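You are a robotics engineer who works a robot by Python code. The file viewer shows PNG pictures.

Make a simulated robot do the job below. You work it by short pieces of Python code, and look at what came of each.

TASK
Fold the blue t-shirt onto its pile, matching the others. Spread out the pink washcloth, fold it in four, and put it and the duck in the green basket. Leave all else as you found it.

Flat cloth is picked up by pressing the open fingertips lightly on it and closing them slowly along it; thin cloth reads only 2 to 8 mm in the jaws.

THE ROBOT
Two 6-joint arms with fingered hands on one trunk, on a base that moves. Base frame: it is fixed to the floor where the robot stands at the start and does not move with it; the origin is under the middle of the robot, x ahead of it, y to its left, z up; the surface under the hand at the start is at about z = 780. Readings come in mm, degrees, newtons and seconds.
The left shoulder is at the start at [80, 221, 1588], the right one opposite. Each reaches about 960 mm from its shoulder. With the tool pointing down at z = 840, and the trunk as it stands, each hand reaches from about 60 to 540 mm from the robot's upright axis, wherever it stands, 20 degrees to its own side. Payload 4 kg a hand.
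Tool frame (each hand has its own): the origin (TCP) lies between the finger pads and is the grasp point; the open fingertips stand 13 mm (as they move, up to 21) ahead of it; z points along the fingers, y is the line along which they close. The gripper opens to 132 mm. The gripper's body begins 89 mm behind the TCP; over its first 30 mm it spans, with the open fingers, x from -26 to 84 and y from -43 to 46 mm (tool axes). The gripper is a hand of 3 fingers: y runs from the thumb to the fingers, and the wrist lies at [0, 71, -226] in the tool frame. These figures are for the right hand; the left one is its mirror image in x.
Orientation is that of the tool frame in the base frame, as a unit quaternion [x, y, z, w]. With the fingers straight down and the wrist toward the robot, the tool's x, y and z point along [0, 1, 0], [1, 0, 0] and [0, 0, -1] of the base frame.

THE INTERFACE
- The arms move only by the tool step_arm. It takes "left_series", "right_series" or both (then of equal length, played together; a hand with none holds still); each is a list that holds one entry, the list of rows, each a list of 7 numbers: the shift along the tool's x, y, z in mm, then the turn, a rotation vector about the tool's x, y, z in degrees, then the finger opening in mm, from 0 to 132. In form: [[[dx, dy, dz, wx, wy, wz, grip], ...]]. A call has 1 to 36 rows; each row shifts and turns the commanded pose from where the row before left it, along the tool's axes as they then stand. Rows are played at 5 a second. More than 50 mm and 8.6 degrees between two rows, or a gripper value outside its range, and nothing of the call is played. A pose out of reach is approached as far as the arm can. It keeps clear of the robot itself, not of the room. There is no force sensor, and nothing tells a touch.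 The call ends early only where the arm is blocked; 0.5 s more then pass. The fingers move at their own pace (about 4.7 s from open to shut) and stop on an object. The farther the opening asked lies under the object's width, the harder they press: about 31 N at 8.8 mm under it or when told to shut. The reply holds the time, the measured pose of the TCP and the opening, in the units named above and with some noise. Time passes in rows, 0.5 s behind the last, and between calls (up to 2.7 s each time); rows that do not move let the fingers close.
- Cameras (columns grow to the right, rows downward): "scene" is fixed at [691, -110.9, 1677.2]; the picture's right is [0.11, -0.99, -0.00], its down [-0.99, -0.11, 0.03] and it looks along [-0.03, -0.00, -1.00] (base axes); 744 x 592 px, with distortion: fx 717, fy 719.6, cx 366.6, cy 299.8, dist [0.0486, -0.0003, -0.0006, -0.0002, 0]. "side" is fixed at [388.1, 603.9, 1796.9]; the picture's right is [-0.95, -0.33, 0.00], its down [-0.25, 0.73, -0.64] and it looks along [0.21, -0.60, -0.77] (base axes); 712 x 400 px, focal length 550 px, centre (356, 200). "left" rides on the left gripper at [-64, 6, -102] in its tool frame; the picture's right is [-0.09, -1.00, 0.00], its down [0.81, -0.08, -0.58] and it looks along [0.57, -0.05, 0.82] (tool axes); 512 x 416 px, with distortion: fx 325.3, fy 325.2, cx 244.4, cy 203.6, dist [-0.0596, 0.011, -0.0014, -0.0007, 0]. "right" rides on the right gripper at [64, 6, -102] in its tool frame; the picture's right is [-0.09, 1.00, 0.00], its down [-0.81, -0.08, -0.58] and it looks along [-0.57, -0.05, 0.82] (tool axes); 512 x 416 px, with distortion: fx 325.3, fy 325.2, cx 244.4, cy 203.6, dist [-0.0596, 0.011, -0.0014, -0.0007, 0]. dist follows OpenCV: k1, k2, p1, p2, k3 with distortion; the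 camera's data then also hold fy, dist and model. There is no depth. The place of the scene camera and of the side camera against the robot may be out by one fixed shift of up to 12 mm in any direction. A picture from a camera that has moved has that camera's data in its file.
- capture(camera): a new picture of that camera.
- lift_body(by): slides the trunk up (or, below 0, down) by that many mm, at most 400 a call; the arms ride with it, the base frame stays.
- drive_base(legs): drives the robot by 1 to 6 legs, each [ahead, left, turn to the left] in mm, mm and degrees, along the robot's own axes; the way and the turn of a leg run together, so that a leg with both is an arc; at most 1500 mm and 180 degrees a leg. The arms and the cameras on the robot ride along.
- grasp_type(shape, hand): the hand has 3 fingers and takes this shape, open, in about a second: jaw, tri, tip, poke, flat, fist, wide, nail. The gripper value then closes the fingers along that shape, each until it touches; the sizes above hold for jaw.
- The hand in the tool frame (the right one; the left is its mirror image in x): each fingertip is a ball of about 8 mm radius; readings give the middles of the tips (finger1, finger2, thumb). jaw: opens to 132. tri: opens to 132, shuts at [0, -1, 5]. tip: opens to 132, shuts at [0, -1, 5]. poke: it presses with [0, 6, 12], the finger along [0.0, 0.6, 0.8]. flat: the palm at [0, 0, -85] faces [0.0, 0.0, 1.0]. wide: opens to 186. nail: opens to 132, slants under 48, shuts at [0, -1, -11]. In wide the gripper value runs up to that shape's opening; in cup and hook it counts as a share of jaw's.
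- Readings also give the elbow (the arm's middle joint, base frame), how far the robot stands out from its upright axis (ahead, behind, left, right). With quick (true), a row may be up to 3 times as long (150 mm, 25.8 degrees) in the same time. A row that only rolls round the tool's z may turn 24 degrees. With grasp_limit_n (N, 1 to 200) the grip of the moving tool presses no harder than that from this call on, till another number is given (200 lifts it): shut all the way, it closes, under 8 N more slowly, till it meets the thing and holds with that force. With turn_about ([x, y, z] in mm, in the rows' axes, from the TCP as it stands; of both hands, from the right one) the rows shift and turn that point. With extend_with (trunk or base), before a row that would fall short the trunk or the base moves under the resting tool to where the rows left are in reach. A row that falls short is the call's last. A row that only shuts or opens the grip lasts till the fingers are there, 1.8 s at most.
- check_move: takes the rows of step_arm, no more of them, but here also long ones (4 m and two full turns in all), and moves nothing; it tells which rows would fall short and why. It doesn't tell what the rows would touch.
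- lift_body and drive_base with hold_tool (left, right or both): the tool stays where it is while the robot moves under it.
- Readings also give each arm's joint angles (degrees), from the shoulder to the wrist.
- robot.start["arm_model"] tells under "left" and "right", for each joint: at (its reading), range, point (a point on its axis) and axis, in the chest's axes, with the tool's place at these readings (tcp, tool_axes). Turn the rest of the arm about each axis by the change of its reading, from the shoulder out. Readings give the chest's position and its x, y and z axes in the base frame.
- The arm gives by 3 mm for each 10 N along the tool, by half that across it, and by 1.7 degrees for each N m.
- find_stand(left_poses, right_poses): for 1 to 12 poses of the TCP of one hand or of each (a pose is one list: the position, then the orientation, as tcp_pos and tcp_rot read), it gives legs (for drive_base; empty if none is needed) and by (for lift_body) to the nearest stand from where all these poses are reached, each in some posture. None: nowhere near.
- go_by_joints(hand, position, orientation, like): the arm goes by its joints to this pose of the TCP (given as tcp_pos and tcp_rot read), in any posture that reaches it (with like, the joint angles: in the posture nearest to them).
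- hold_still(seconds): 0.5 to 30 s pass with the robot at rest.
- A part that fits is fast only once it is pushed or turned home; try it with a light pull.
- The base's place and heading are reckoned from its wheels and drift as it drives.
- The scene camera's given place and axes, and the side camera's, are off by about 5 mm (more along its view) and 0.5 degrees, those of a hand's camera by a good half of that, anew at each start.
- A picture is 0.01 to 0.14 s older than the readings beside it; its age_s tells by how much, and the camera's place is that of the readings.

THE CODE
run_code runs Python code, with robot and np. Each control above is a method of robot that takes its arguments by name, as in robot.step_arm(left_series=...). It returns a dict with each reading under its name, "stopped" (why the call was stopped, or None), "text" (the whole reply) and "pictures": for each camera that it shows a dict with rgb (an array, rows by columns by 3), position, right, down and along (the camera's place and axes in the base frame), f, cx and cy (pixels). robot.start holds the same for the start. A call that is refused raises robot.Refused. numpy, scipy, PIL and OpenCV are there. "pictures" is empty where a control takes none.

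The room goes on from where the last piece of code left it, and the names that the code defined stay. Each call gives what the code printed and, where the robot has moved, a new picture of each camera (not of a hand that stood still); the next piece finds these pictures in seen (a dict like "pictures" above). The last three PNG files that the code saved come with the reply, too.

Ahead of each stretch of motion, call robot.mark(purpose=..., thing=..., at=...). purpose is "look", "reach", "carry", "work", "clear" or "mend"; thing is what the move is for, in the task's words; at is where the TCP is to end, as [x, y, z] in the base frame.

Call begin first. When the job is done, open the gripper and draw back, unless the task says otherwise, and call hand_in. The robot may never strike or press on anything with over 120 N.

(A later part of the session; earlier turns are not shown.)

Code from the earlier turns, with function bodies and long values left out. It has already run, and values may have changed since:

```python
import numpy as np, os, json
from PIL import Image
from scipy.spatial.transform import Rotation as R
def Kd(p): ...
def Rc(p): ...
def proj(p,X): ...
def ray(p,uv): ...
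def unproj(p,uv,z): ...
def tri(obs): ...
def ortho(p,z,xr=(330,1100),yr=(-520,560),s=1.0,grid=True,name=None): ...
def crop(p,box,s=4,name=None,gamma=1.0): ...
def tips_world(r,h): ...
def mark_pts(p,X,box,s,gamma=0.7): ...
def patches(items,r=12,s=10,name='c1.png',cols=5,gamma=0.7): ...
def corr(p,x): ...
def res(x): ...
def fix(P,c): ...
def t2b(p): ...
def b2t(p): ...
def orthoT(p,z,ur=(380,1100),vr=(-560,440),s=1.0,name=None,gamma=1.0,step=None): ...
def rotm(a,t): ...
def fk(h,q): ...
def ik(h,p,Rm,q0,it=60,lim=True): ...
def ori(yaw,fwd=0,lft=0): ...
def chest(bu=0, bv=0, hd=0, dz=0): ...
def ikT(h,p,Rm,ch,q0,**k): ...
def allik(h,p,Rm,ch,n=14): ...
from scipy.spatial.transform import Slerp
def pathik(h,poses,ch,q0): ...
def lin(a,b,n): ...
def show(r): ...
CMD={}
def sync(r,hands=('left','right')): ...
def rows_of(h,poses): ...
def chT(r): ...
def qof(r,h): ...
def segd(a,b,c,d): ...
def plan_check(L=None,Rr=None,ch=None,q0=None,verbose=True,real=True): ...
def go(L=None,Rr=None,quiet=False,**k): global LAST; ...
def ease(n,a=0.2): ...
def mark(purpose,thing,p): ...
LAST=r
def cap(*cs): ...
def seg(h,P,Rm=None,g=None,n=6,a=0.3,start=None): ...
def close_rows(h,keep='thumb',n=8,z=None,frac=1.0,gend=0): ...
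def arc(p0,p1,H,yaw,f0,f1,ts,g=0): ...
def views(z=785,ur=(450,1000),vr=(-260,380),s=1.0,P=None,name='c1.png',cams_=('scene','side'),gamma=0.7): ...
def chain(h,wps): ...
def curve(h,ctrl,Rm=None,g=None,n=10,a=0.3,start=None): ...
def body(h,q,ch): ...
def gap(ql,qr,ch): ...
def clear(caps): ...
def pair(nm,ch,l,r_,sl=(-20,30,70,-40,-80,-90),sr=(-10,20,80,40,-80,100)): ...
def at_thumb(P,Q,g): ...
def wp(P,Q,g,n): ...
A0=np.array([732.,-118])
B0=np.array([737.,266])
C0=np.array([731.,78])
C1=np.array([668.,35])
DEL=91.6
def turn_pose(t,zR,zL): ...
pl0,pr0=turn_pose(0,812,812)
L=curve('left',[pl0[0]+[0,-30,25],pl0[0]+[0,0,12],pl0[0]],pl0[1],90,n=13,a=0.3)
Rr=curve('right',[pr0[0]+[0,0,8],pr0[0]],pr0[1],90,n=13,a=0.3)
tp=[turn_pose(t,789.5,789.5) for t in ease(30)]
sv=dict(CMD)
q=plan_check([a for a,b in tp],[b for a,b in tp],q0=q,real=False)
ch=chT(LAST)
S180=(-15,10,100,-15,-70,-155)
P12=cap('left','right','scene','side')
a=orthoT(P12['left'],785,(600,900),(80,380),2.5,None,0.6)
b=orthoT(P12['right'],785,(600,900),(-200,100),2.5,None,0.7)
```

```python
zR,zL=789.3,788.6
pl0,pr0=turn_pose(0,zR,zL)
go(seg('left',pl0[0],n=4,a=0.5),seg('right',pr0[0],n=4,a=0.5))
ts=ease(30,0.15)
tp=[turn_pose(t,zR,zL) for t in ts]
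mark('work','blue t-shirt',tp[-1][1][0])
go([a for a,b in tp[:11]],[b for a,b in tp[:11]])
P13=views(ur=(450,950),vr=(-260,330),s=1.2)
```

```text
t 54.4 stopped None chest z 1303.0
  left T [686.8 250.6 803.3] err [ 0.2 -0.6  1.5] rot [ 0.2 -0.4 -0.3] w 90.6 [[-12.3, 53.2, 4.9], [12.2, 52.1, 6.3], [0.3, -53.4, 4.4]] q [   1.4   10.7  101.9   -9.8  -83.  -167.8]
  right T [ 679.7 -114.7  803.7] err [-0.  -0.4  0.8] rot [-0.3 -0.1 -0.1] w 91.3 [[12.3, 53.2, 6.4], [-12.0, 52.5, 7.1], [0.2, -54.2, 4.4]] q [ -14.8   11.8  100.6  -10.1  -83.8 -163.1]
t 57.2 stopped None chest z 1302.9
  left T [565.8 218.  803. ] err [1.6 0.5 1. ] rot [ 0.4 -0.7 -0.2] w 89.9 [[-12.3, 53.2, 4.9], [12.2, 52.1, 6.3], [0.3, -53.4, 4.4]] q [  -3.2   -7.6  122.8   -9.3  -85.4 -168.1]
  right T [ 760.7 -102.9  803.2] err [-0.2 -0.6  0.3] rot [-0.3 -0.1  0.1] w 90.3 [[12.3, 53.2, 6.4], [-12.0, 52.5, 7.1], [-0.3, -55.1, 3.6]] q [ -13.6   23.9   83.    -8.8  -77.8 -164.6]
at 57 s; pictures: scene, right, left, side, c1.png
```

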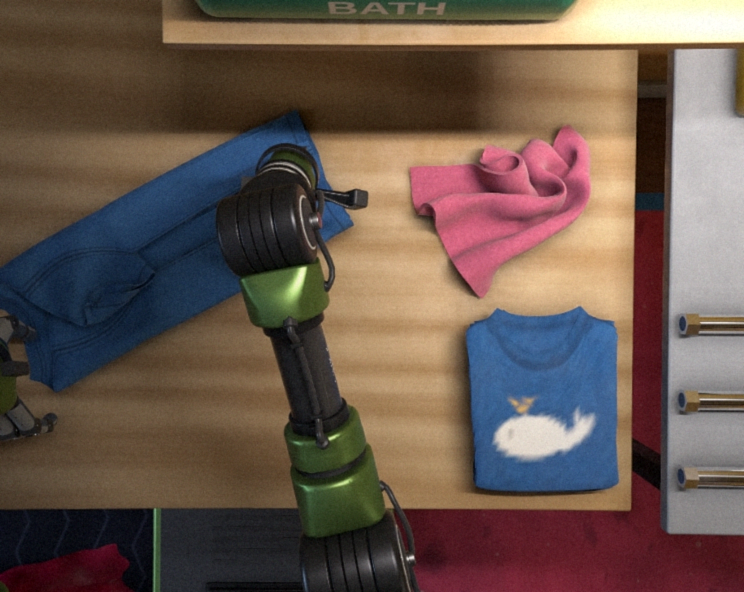

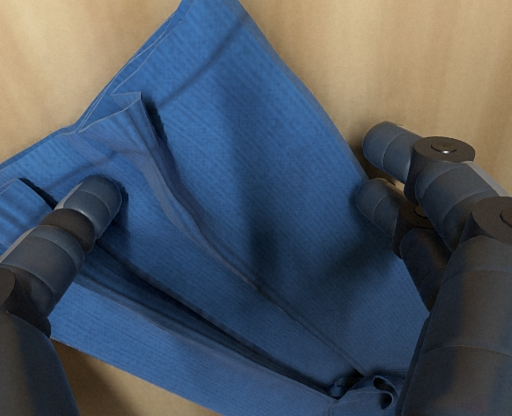

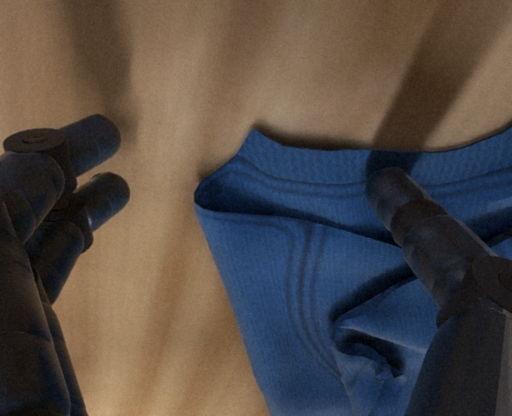

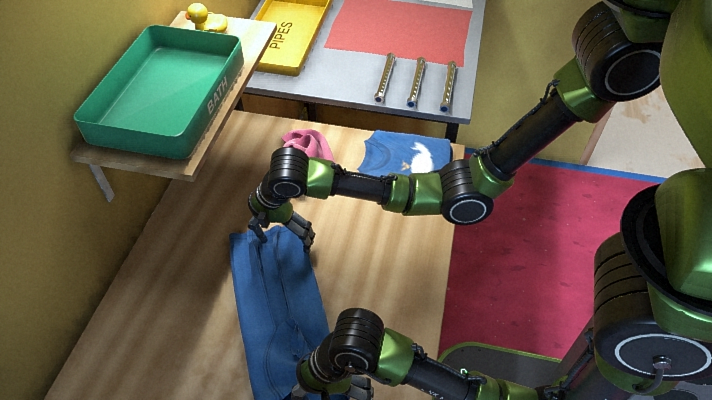

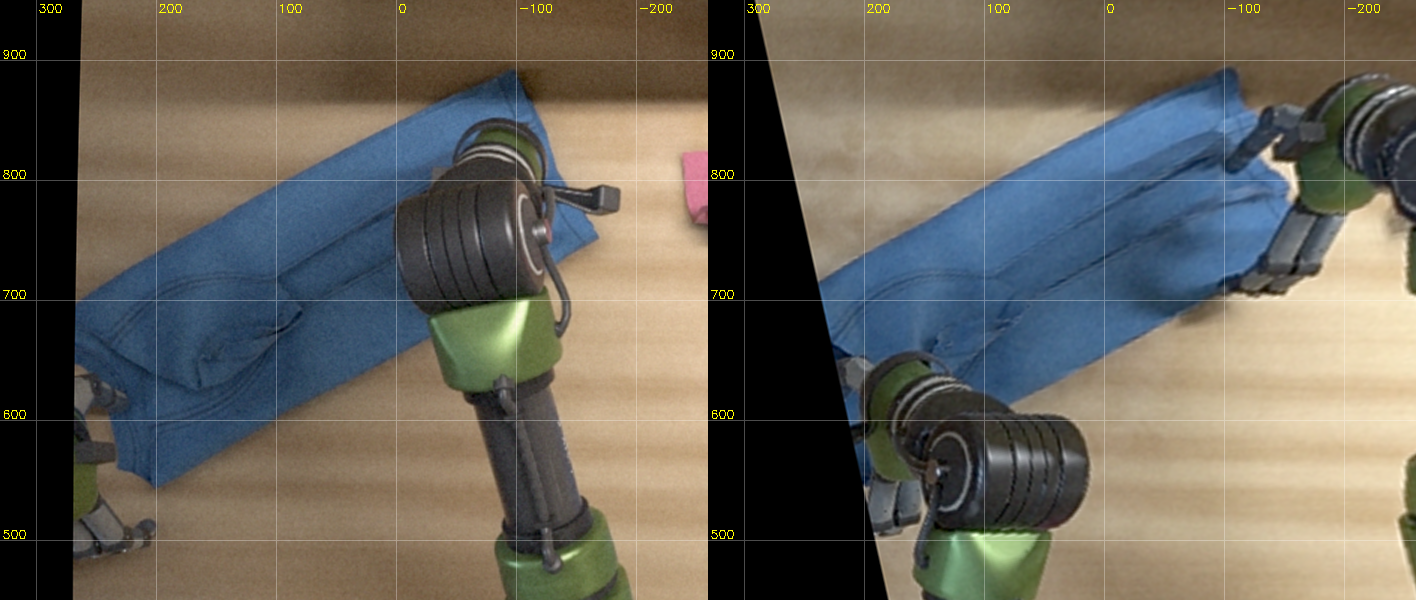

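```python
t0=ts[10]
def turn_pose2(t,zR,zL):
    c=C0+(C1-C0)*t;a=np.radians(DEL*t);M=np.array([[np.cos(a),-np.sin(a)],[np.sin(a),np.cos(a)]])
    k=1+0.008*min(1,t*3);s=(t-t0)/(1-t0)
    pr=c+k*M@(A0-C0);pl=c+k*M@(B0-C0)
    QL=ori(-164-14*t0,-10);QR=ori(176+4*t0+13*s,-10)
    return (at_thumb([*pl,zL],QL,90),QL,90),(at_thumb([*pr,zR],QR,90),QR,90)
tp=[turn_pose2(t0+(1-t0)*s,zR,zL) for s in ease(19,0.18)]
plan_check([a for a,b in tp],[b for a,b in tp])
go([a for a,b in tp],[b for a,b in tp])
P13=views(ur=(400,950),vr=(-260,330),s=1.2)
```

```text
left n 19 ikerr 0.1 qmin [ -49.1  -18.5  122.2  -27.1  -98.8 -167.8] qmax [  -3.2   -7.2  131.8   -8.9  -86.  -128.2] dq 4 {'shelf': 354, 'box': 84, 'table': 37} step 15.9 0.0
right n 19 ikerr 0.1 qmin [ -23.    24.7   54.5   -8.3  -77.3 -166.6] qmax [ -13.4   40.7   81.4   -5.2  -65.4 -164.6] dq 2 {'shelf': 45, 'box': 310, 'table': 38} step 10.7 0.8
arm-arm 46 at row 18
every row is in reach
left fingertips at the last pose, as now bent (base frame): [[367.0, 69.0, 804.0], [375.0, 47.0, 802.0], [471.0, 90.0, 787.0]]
right fingertips at the last pose, as now bent (base frame): [[758.0, 96.0, 804.0], [751.0, 119.0, 805.0], [857.0, 139.0, 788.0]]
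t 61.5 stopped None chest z 1302.8
  left T [427.3  26.7 802.5] err [0.3 1.4 0.5] rot [ 0.6 -1.   0.1] w 88.9 [[-12.3, 53.2, 4.9], [12.2, 52.1, 6.3], [0.3, -53.4, 4.4]] q [ -50.3  -14.   128.4  -28.7  -98.9 -127.6]
  right T [814.7  31.  803. ] err [ 0.8 -0.8  0.2] rot [-0.2 -0.3 -0. ] w 89.6 [[12.3, 53.2, 6.4], [-12.0, 52.5, 7.1], [-0.1, -53.2, 4.3]] q [ -23.1   40.    56.1   -5.6  -66.1 -165.9]
at 61 s; pictures: scene, right, left, side, c1.png
```

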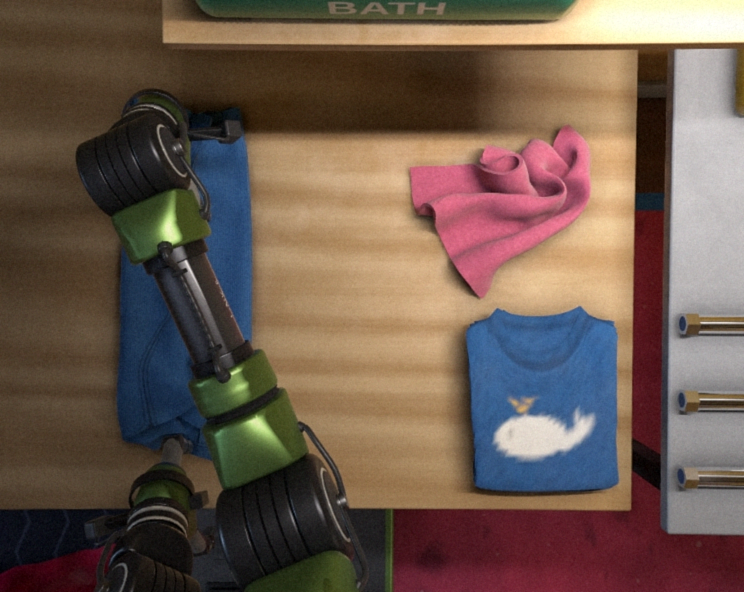

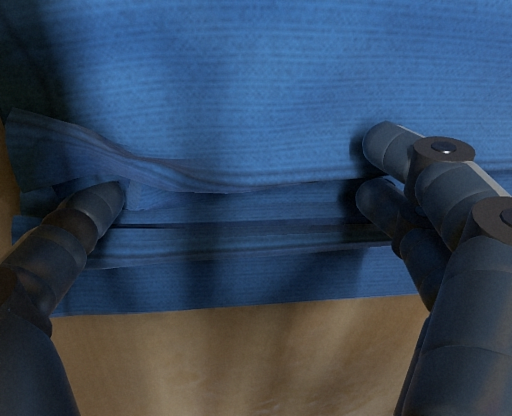

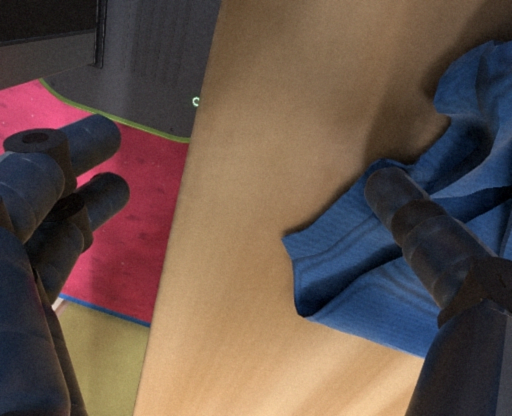

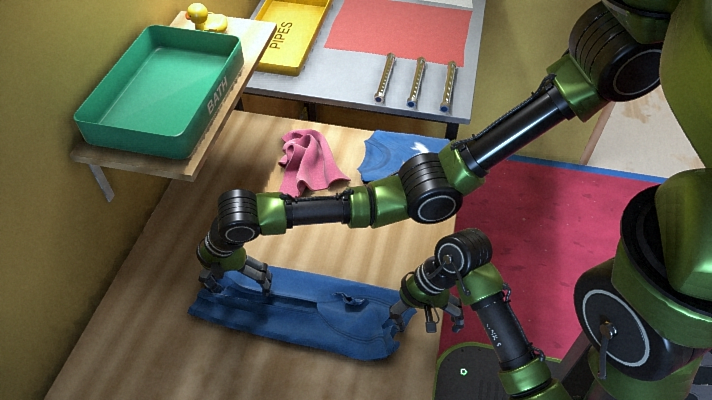

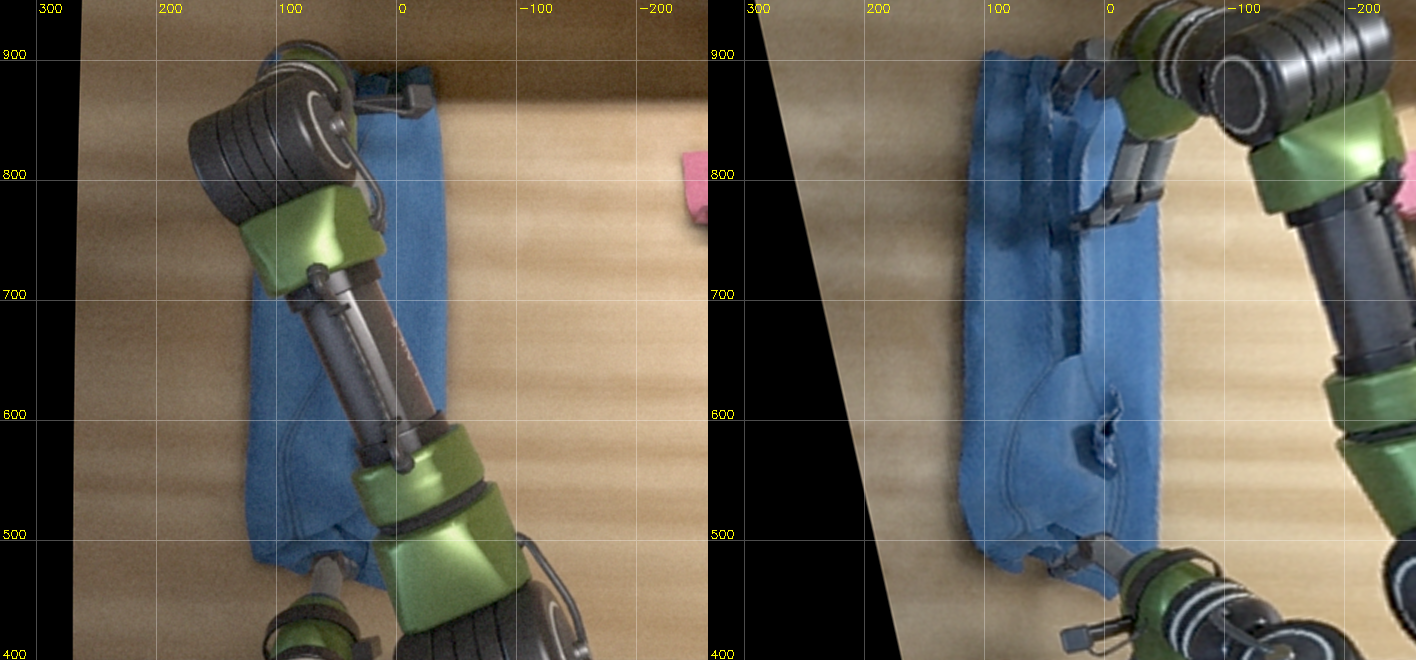

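```python
pl=CMD['left'][0];pr=CMD['right'][0]
L=curve('left',[pl+[0,0,25],pl+[15,25,42]],ori(-172,-4),70,n=7,a=0.4)
Rr=curve('right',[pr+[0,0,28],pr+[10,-45,38]],ori(186,-3),70,n=7,a=0.4)
plan_check(L,Rr,real=False)
mark('clear','blue t-shirt',L[-1][0])
go(L,Rr)
P14=views(ur=(400,950),vr=(-160,230),s=1.8)
```

```text
left n 7 ikerr 0.1 qmin [ -49.8  -15.6  128.1  -29.8  -99.1 -135.5] qmax [ -46.5  -13.4  136.3  -27.4  -97.3 -128.3] dq 2 {'shelf': 398, 'box': 131, 'table': 40} step 12.1 1.9
right n 7 ikerr 0.0 qmin [ -23.1   34.7   55.4   -9.2  -69.2 -165.8] qmax [ -20.1   40.4   70.4   -5.4  -65.8 -164.1] dq 4 {'shelf': 47, 'box': 310, 'table': 41} step 15.5 2.3
arm-arm 46 at row 0
t 63.4 stopped None chest z 1302.8
  left T [441.3  50.8 842.4] err [-0.7  0.5 -1.6] rot [ 0.5  0.1 -0. ] w 70.0 [[-11.5, 42.3, 5.7], [13.1, 42.2, 5.0], [0.3, -43.9, 4.3]] q [ -47.4  -16.   136.6  -29.9  -97.6 -135. ]
  right T [824.5 -13.3 839.8] err [ 0.6 -0.1 -1. ] rot [-0.1  0.1  0.3] w 70.3 [[11.9, 43.5, 5.1], [-11.3, 43.7, 6.1], [-0.2, -44.0, 4.0]] q [ -20.3   34.3   71.3   -8.6  -69.6 -165.7]
at 63 s; pictures: scene, right, left, side, c1.png
```

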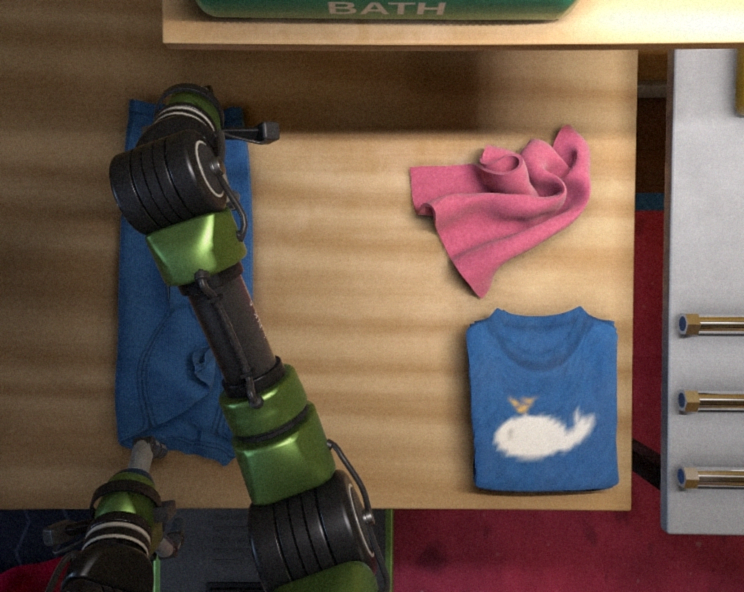

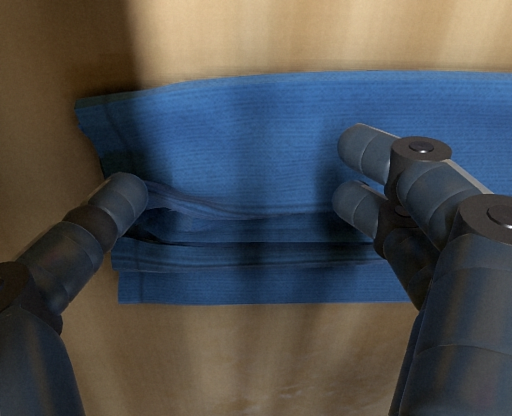

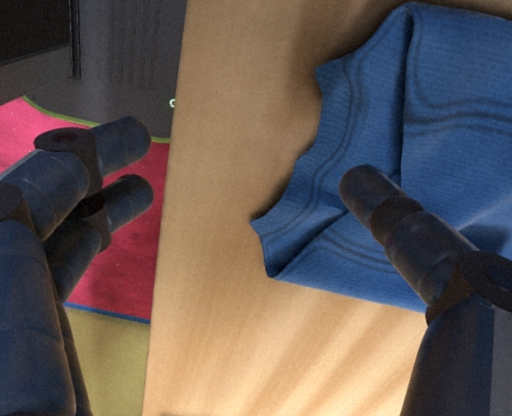

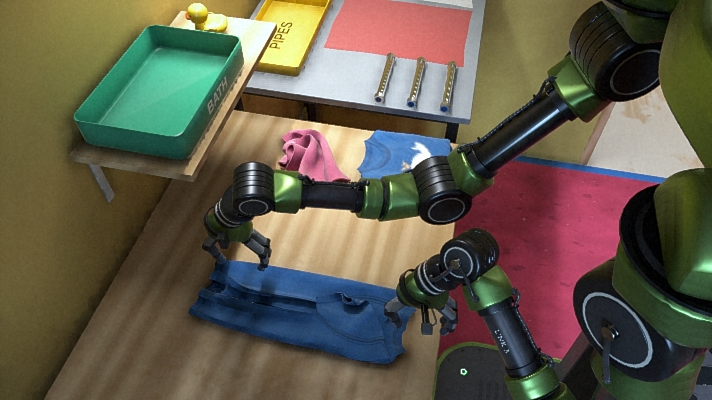

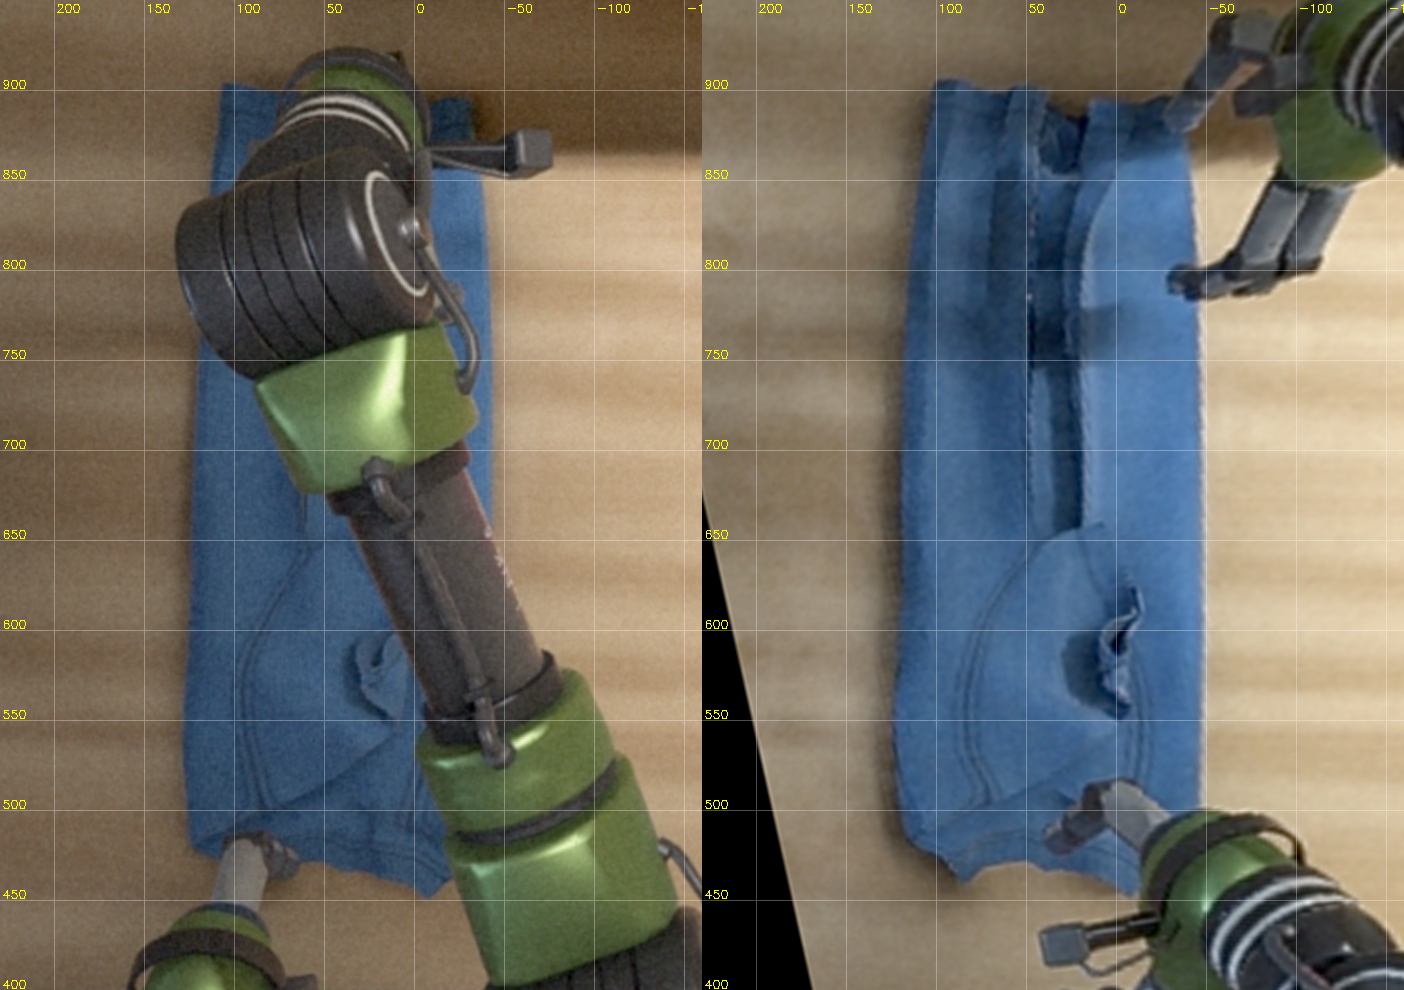

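```python
P14.update(cap('left','right'))
print(b2t(unproj(P14['right'],[(75,103),(119,303),(140,90),(250,73),(250,303)],788)))
print(b2t(unproj(P14['scene'],[(130,100),(243,108),(127,130),(248,140)],788)))
print(b2t(unproj(P14['left'],[(250,222),(315,70),(270,277),(408,2)],785)))
QL=ori(-180,0,-4);QR=ori(186,0,4)
gl=np.array([868.,87,794]);gr=np.array([858.,-14,794])
L=curve('left',[(560,130,870),(840,105,870),gl+[0,0,50],gl+[0,0,22]],QL,40,n=17,a=0.3)
Rr=[tuple(CMD['right'])]*7+curve('right',[gr+[0,0,45],gr+[0,0,22]],QR,40,n=10,a=0.3)
q=plan_check(L,Rr)
```

```text
[[900.8 -28.8 788. ]
 [909.7 116.2 788. ]
 [869.6 -34.4 788. ]
 [819.2 -41.9 788. ]
 [814.7 120.2 788. ]]
[[902.2 104.8 788. ]
 [893.5 -33.1 788. ]
 [865.9 109.  788. ]
 [854.8 -39.  788. ]]
[[454.2  -6.4 785. ]
 [462.1  88.  785. ]
 [479.3 -49.2 785. ]
 [490.5 124.2 785. ]]
left n 17 ikerr 0.0 qmin [ -45.5  -15.5   64.4  -28.8  -97.  -166.4] qmax [ -11.3   35.5  136.4   -4.9  -60.  -136.3] dq 9 {'shelf': 95, 'box': 129, 'table': 51} step 58.1 1.0
right n 17 ikerr 0.1 qmin [ -20.1   34.7   61.5   -8.6  -69.2 -165.7] qmax [ -17.9   37.2   70.6   -5.3  -58.4 -165.5] dq 2 {'shelf': 36, 'box': 349, 'table': 51} step 7.3 0.8
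arm-arm 23 at row 10
every row is in reach
left fingertips at the last pose, as now bent (base frame): [[810.0, 191.0, 808.0], [811.0, 167.0, 811.0], [897.0, 188.0, 811.0]]
right fingertips at the last pose, as now bent (base frame): [[814.0, 62.0, 809.0], [810.0, 85.0, 809.0], [898.0, 92.0, 811.0]]
at 63 s; pictures: scene, side
```

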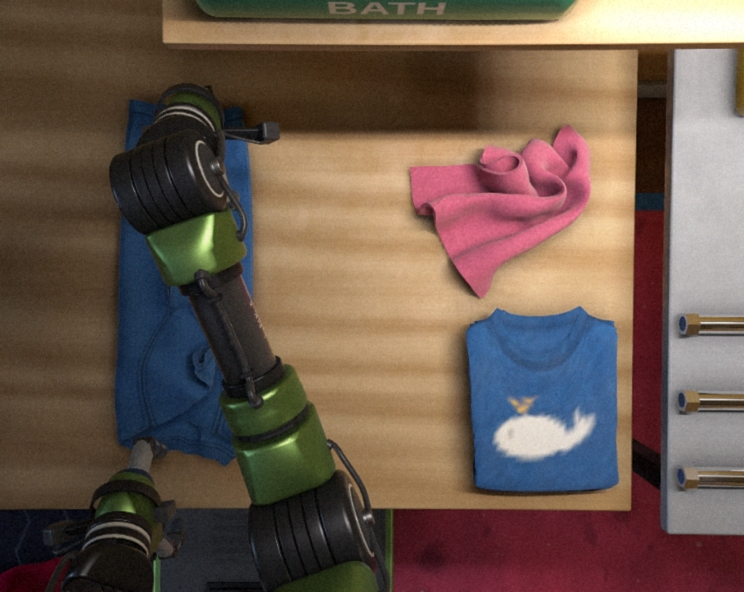

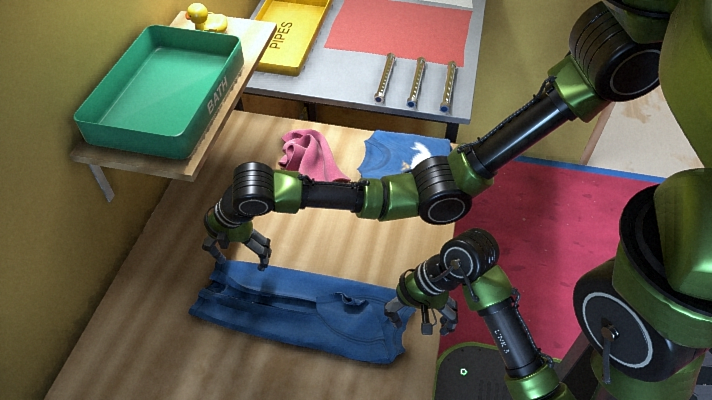

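```python
def curve(h,ctrl,Rm=None,g=None,n=10,a=0.3,start=None,rs=1.15,gs=1.3):
    from math import comb
    p0,R0_,g0=start or CMD[h]
    Rm=R0_ if Rm is None else Rm; g=g0 if g is None else g
    Pn=np.array([p0]+[np.array(c,float) for c in ctrl]);k=len(Pn)-1
    T_=np.linspace(0,1,300);B=sum(comb(k,i)*(T_**i*(1-T_)**(k-i))[:,None]*Pn[i] for i in range(k+1))
    s=np.r_[0,np.cumsum(np.linalg.norm(np.diff(B,axis=0),axis=1)+1e-9)];s/=s[-1]
    sl=Slerp([0,1],R.from_matrix([R0_,Rm]))
    return [(np.array([np.interp(t,s,B[:,j]) for j in range(3)]),sl(min(1,t*rs)).as_matrix(),g0+(g-g0)*min(1,t*gs)) for t in ease(n,a)]
gl=np.array([868.,87,794]);gr=np.array([858.,-14,794])
L=curve('left',[(560,135,870),(850,110,870),gl+[0,0,55],gl+[0,0,24]],QL,40,n=17,a=0.3)
Rr=curve('right',[gr+[0,0,45],gr+[0,0,24]],QR,40,n=17,a=0.3)
q=plan_check(L,Rr,real=False)
mark('reach','blue t-shirt',gl)
go(L,Rr)
P15=cap('left','right')
a=orthoT(P15['left'],788,(750,950),(-60,160),3,None,0.55);b=orthoT(P15['right'],788,(750,950),(-60,160),3,None,0.55)
Image.fromarray(np.hstack([a,b])).save('c2.png')
print(b2t(tips_world(LAST,'left')),b2t(tips_world(LAST,'right')))
```

```text
left n 17 ikerr 0.0 qmin [ -45.7  -15.6   64.7  -28.9  -97.  -167.3] qmax [ -11.1   35.5  136.4   -4.5  -60.4 -136.1] dq 8 {'shelf': 95, 'box': 129, 'table': 53} step 38.3 1.0
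right n 17 ikerr 0.0 qmin [ -20.1   34.7   61.8   -8.6  -69.2 -165.8] qmax [ -17.9   37.1   70.5   -5.3  -58.7 -165.5] dq 1 {'shelf': 36, 'box': 350, 'table': 53} step 3.9 0.5
arm-arm 29 at row 16
t 67.1 stopped None chest z 1302.8
  left T [867.6  85.9 817.2] err [-0.4 -1.1 -0.8] rot [ 0.7 -0.2 -0.1] w 39.2 [[-11.3, 27.7, 6.6], [12.3, 28.3, 5.6], [0.5, -29.1, 3.4]] q [ -11.8   34.5   66.8   -5.8  -61.1 -166. ]
  right T [858.2 -14.9 816.7] err [ 0.2 -0.9 -1.3] rot [-0.2  0.1 -0.2] w 40.9 [[11.6, 26.5, 4.7], [-12.0, 26.3, 5.1], [-0.5, -28.7, 3.6]] q [ -18.1   36.4   63.4   -5.8  -59.5 -165.4]
[[839.9  96.9 809.8]
 [839.3  73.4 812.2]
 [896.7  85.2 813.9]] [[833.  -28.7 811.1]
 [830.9  -5.2 812.3]
 [886.7 -11.2 813.3]]
at 67 s; pictures: scene, right, left, side, c2.png
```

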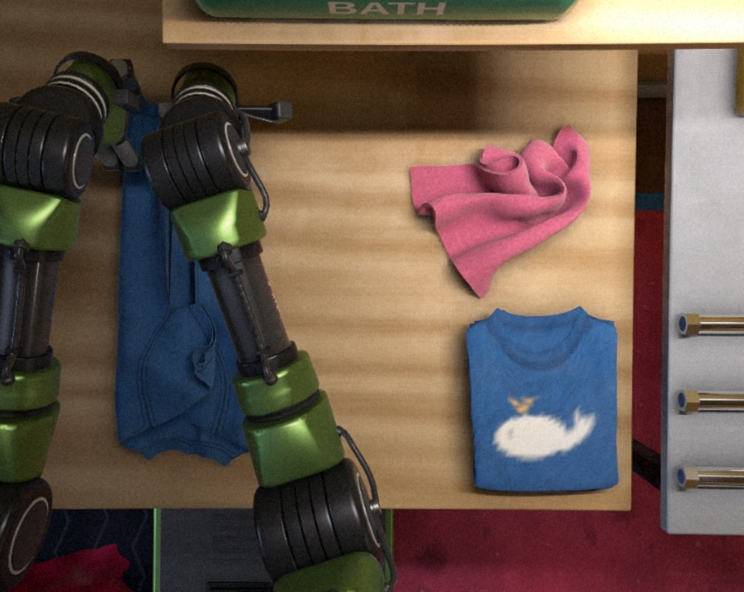

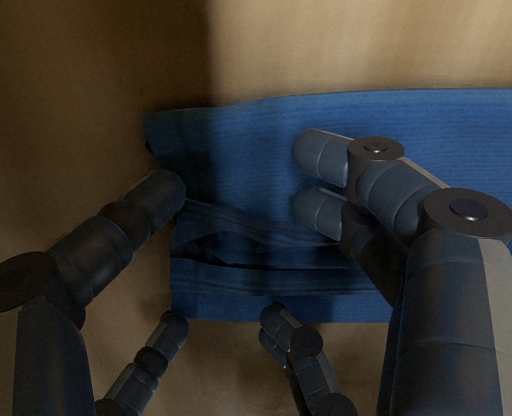

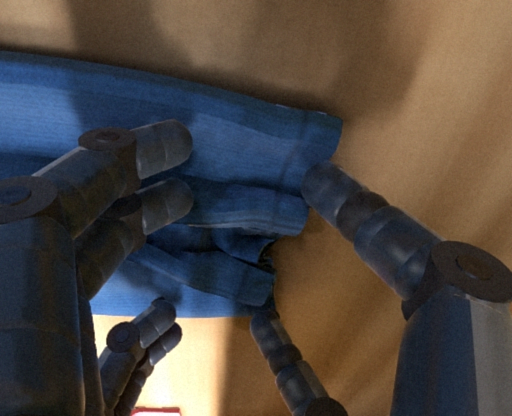

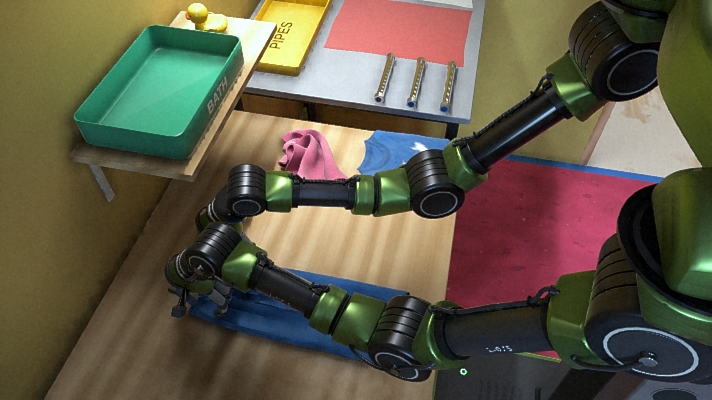

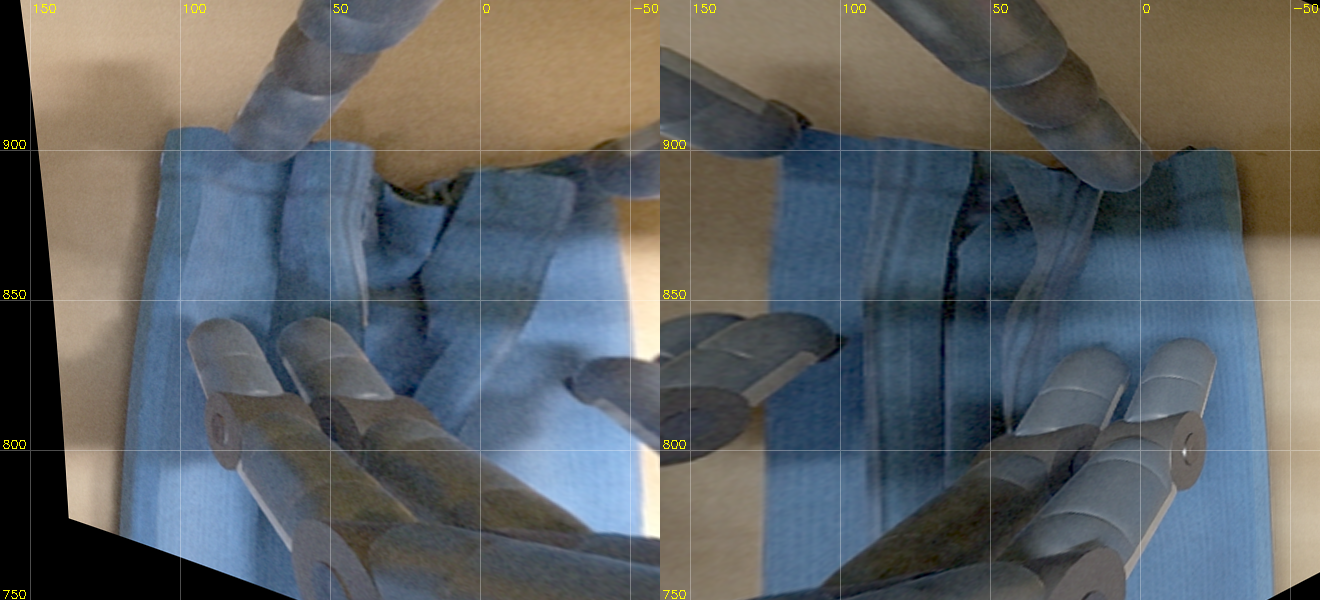

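```python
QL=ori(-179,-3,-3);QR=ori(186,-2,3)
go(seg('left',(867,90,795),QL,n=5,a=0.5),seg('right',(858,-16,795),QR,n=5,a=0.5))
L=close_rows('left','fingers',n=11,z=793.8,frac=1.05);Rr=close_rows('right','fingers',n=11,z=793.8,frac=1.05)
go(L,Rr)
P16=cap('left','right')
Image.fromarray(np.hstack([crop(P16['left'],(100,40,400,340),2,None,0.55),crop(P16['right'],(100,40,400,340),2,None,0.55)])).save('c1.png')
```

```text
t 68.7 stopped None chest z 1303.0
  left T [867.7  87.8 798.8] err [ 0.7 -2.2  3.8] rot [ 0.2 -0.8 -0.1] w 39.5 [[-11.1, 28.0, 4.6], [12.3, 28.3, 5.6], [0.5, -29.1, 3.4]] q [ -11.7   36.6   60.4   -6.5  -59.6 -164.9]
  right T [859.4 -16.  798.2] err [1.4 0.  3.2] rot [ 0.1 -0.6 -0.1] w 39.5 [[11.6, 26.5, 4.7], [-12.0, 26.3, 5.1], [-0.5, -28.7, 3.6]] q [ -18.1   37.9   57.7   -6.   -56.9 -165.4]
t 71.4 stopped None chest z 1302.8
  left T [847.2  88.7 795.3] err [ 1.2 -1.   1.5] rot [ 0.2 -0.4 -0. ] w 12.9 [[-12.1, 8.1, 1.1], [11.5, 6.9, 2.5], [-0.4, -7.5, -0.3]] q [ -12.1   32.8   66.5   -6.7  -62.2 -164.7]
  right T [839.2 -18.5 795.4] err [ 2.1 -0.3  1.6] rot [-0.1 -0.4 -0.2] w 13.6 [[11.6, 9.0, 2.5], [-11.9, 9.9, 3.2], [0.4, -9.2, 1.7]] q [ -18.4   33.9   64.2   -6.2  -59.7 -165.2]
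at 71 s; pictures: scene, right, left, side, c1.png
```

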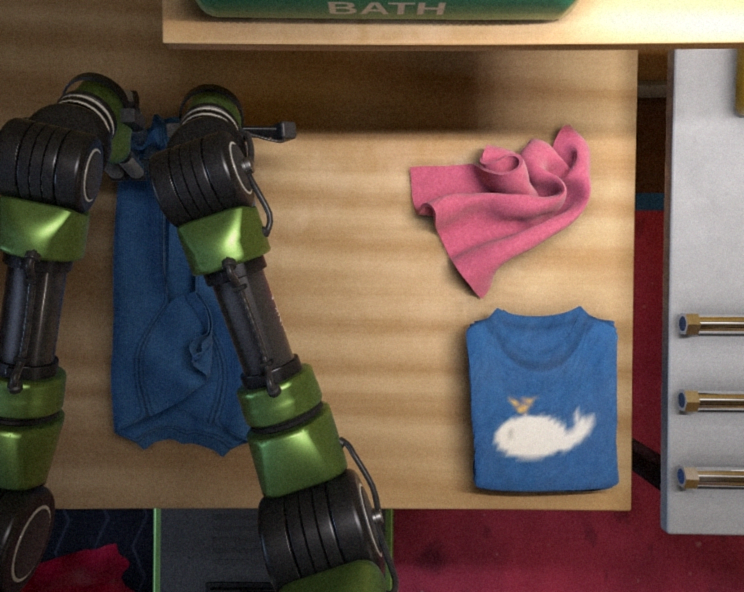

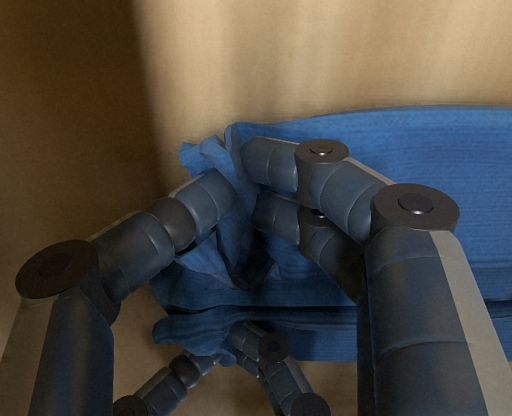

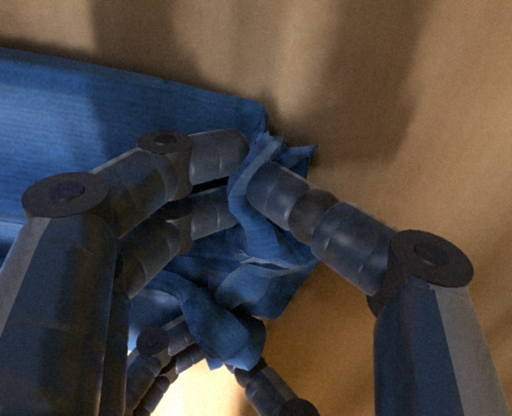

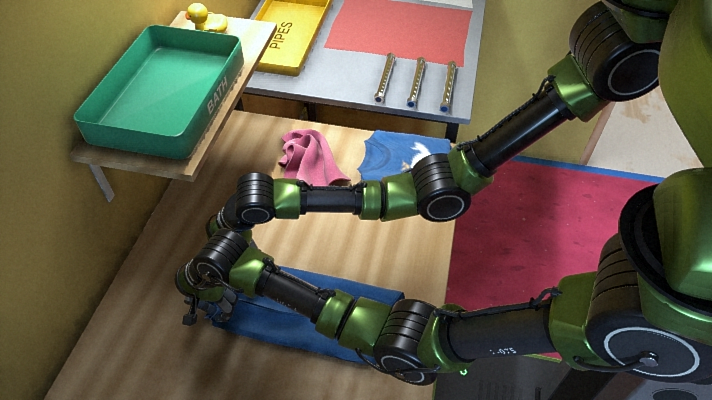

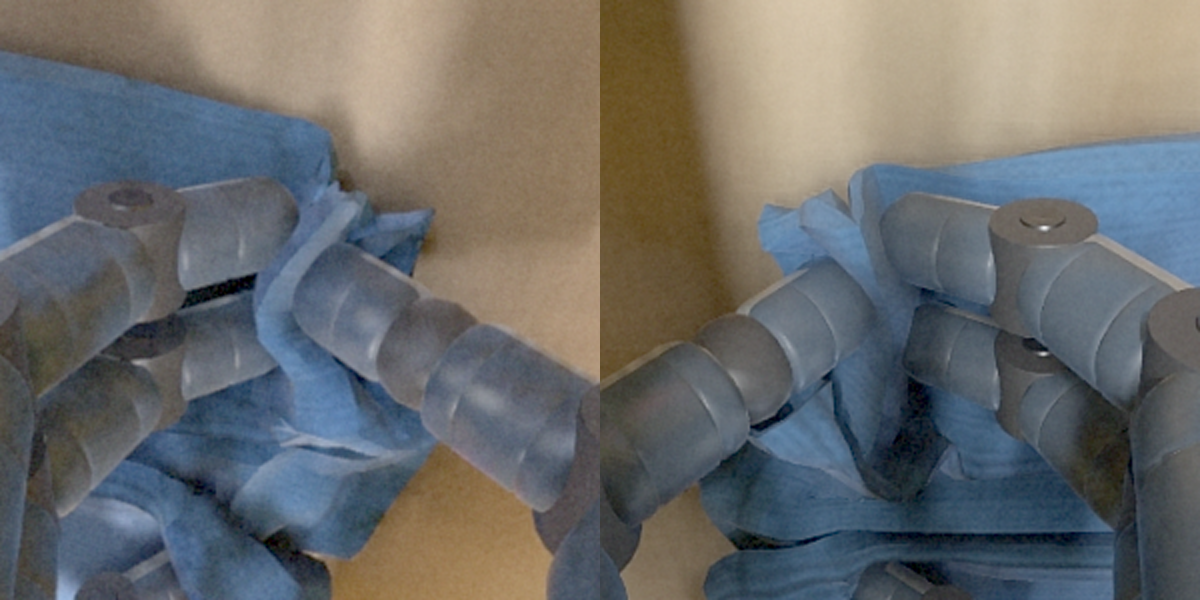

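```python
s16=fix(seen,'scene');print(b2t(unproj(s16,[(146,450),(222,457),(114,432),(248,438),(112,300),(113,220)],785)))
def arc2(h,p1,H,o0,o1,ts,vlead=3):
    p0=CMD[h][0].copy();p1=np.array(p1,float);out=[]
    for t in ts:
        c=(1-np.cos(np.pi*t))/2; c=0.6*c+0.4*t
        p=p0+(p1-p0)*c; p[1]=p0[1]+(p1[1]-p0[1])*min(1,t*vlead); p[2]+=H*np.sin(np.pi*t)
        out.append((p,ori(*(np.array(o0)+(np.array(o1)-np.array(o0))*t)),0))
    return out
ts=ease(22,0.15)
L=arc2('left',(535,106,835),115,(-179,-3,-3),(-180,28,-3),ts);Rr=arc2('right',(527,-22,835),115,(186,-2,3),(182,28,3),ts)
plan_check(L,Rr)
```

```text
[[471.   89.8 785. ]
 [462.   -4.8 785. ]
 [493.6 129.3 785. ]
 [485.8 -37.3 785. ]
 [657.7 130.9 785. ]
 [756.5 128.7 785. ]]
left n 22 ikerr 0.1 qmin [ -35.   -30.9   66.   -43.5  -79.9 -166.6] qmax [ -11.8   33.   139.    -6.3  -47.7 -130.6] dq 7 {'shelf': 105, 'box': 130, 'table': 34} step 24.0 1.7
right n 22 ikerr 0.0 qmin [ -52.7  -22.    64.   -53.1  -79.6 -165.4] qmax [ -18.4   34.   133.6   -5.9  -59.8 -122.1] dq 7 {'shelf': 66, 'box': 366, 'table': 33} step 23.8 1.6
arm-arm 28 at row 0
every row is in reach
left fingertips at the last pose, as now bent (base frame): [[512.0, 177.0, 828.0], [515.0, 154.0, 829.0], [526.0, 167.0, 837.0]]
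right fingertips at the last pose, as now bent (base frame): [[522.0, 25.0, 826.0], [517.0, 48.0, 826.0], [535.0, 39.0, 836.0]]
at 71 s; pictures: scene, side
```

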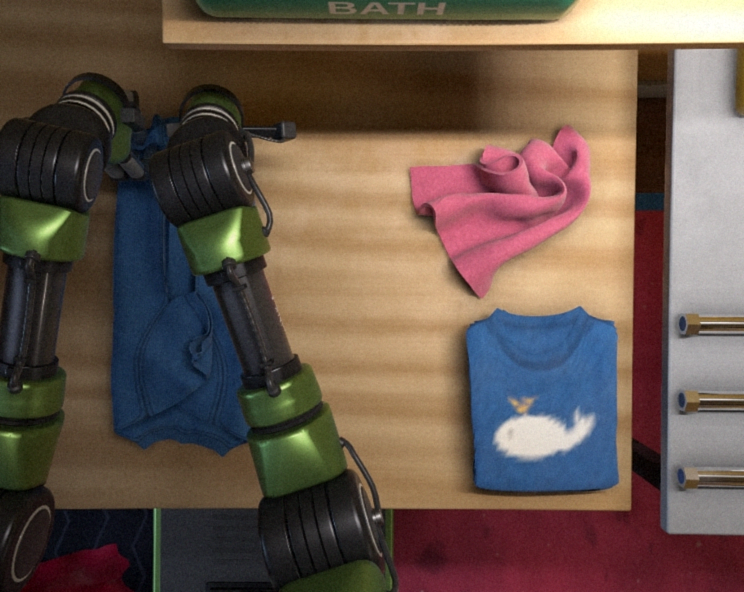

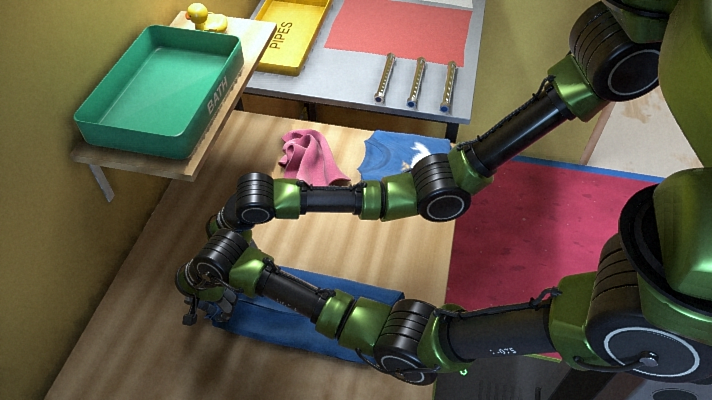

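```python
L=arc2('left',(535,108,835),115,(-179,-3,-3),(-180,28,-3),ts);Rr=arc2('right',(527,-19,835),115,(186,-2,3),(182,28,3),ts)
mark('work','blue t-shirt',Rr[-1][0])
go(L,Rr)
P17=views(z=792,ur=(400,800),vr=(-160,230),s=1.8)
```

```text
t 76.9 stopped None chest z 1302.8
  left T [534.8 108.4 834.1] err [-0.2  0.4 -0.9] rot [ 0.3  0.1 -0.2] w 10.1 [[-12.3, 7.1, 2.7], [12.3, 7.1, 3.0], [0.1, -7.0, 0.6]] q [ -34.6  -31.3  133.9  -43.2  -47.3 -131.2]
  right T [526.8 -19.  833.2] err [-0.2  0.  -1.8] rot [ 0.1 -0.1  0.2] w 12.6 [[12.3, 8.4, 2.9], [-12.0, 9.4, 3.3], [0.1, -8.1, -0.1]] q [ -53.4  -21.9  127.9  -53.6  -61.7 -121.4]
at 77 s; pictures: scene, right, left, side, c1.png
```

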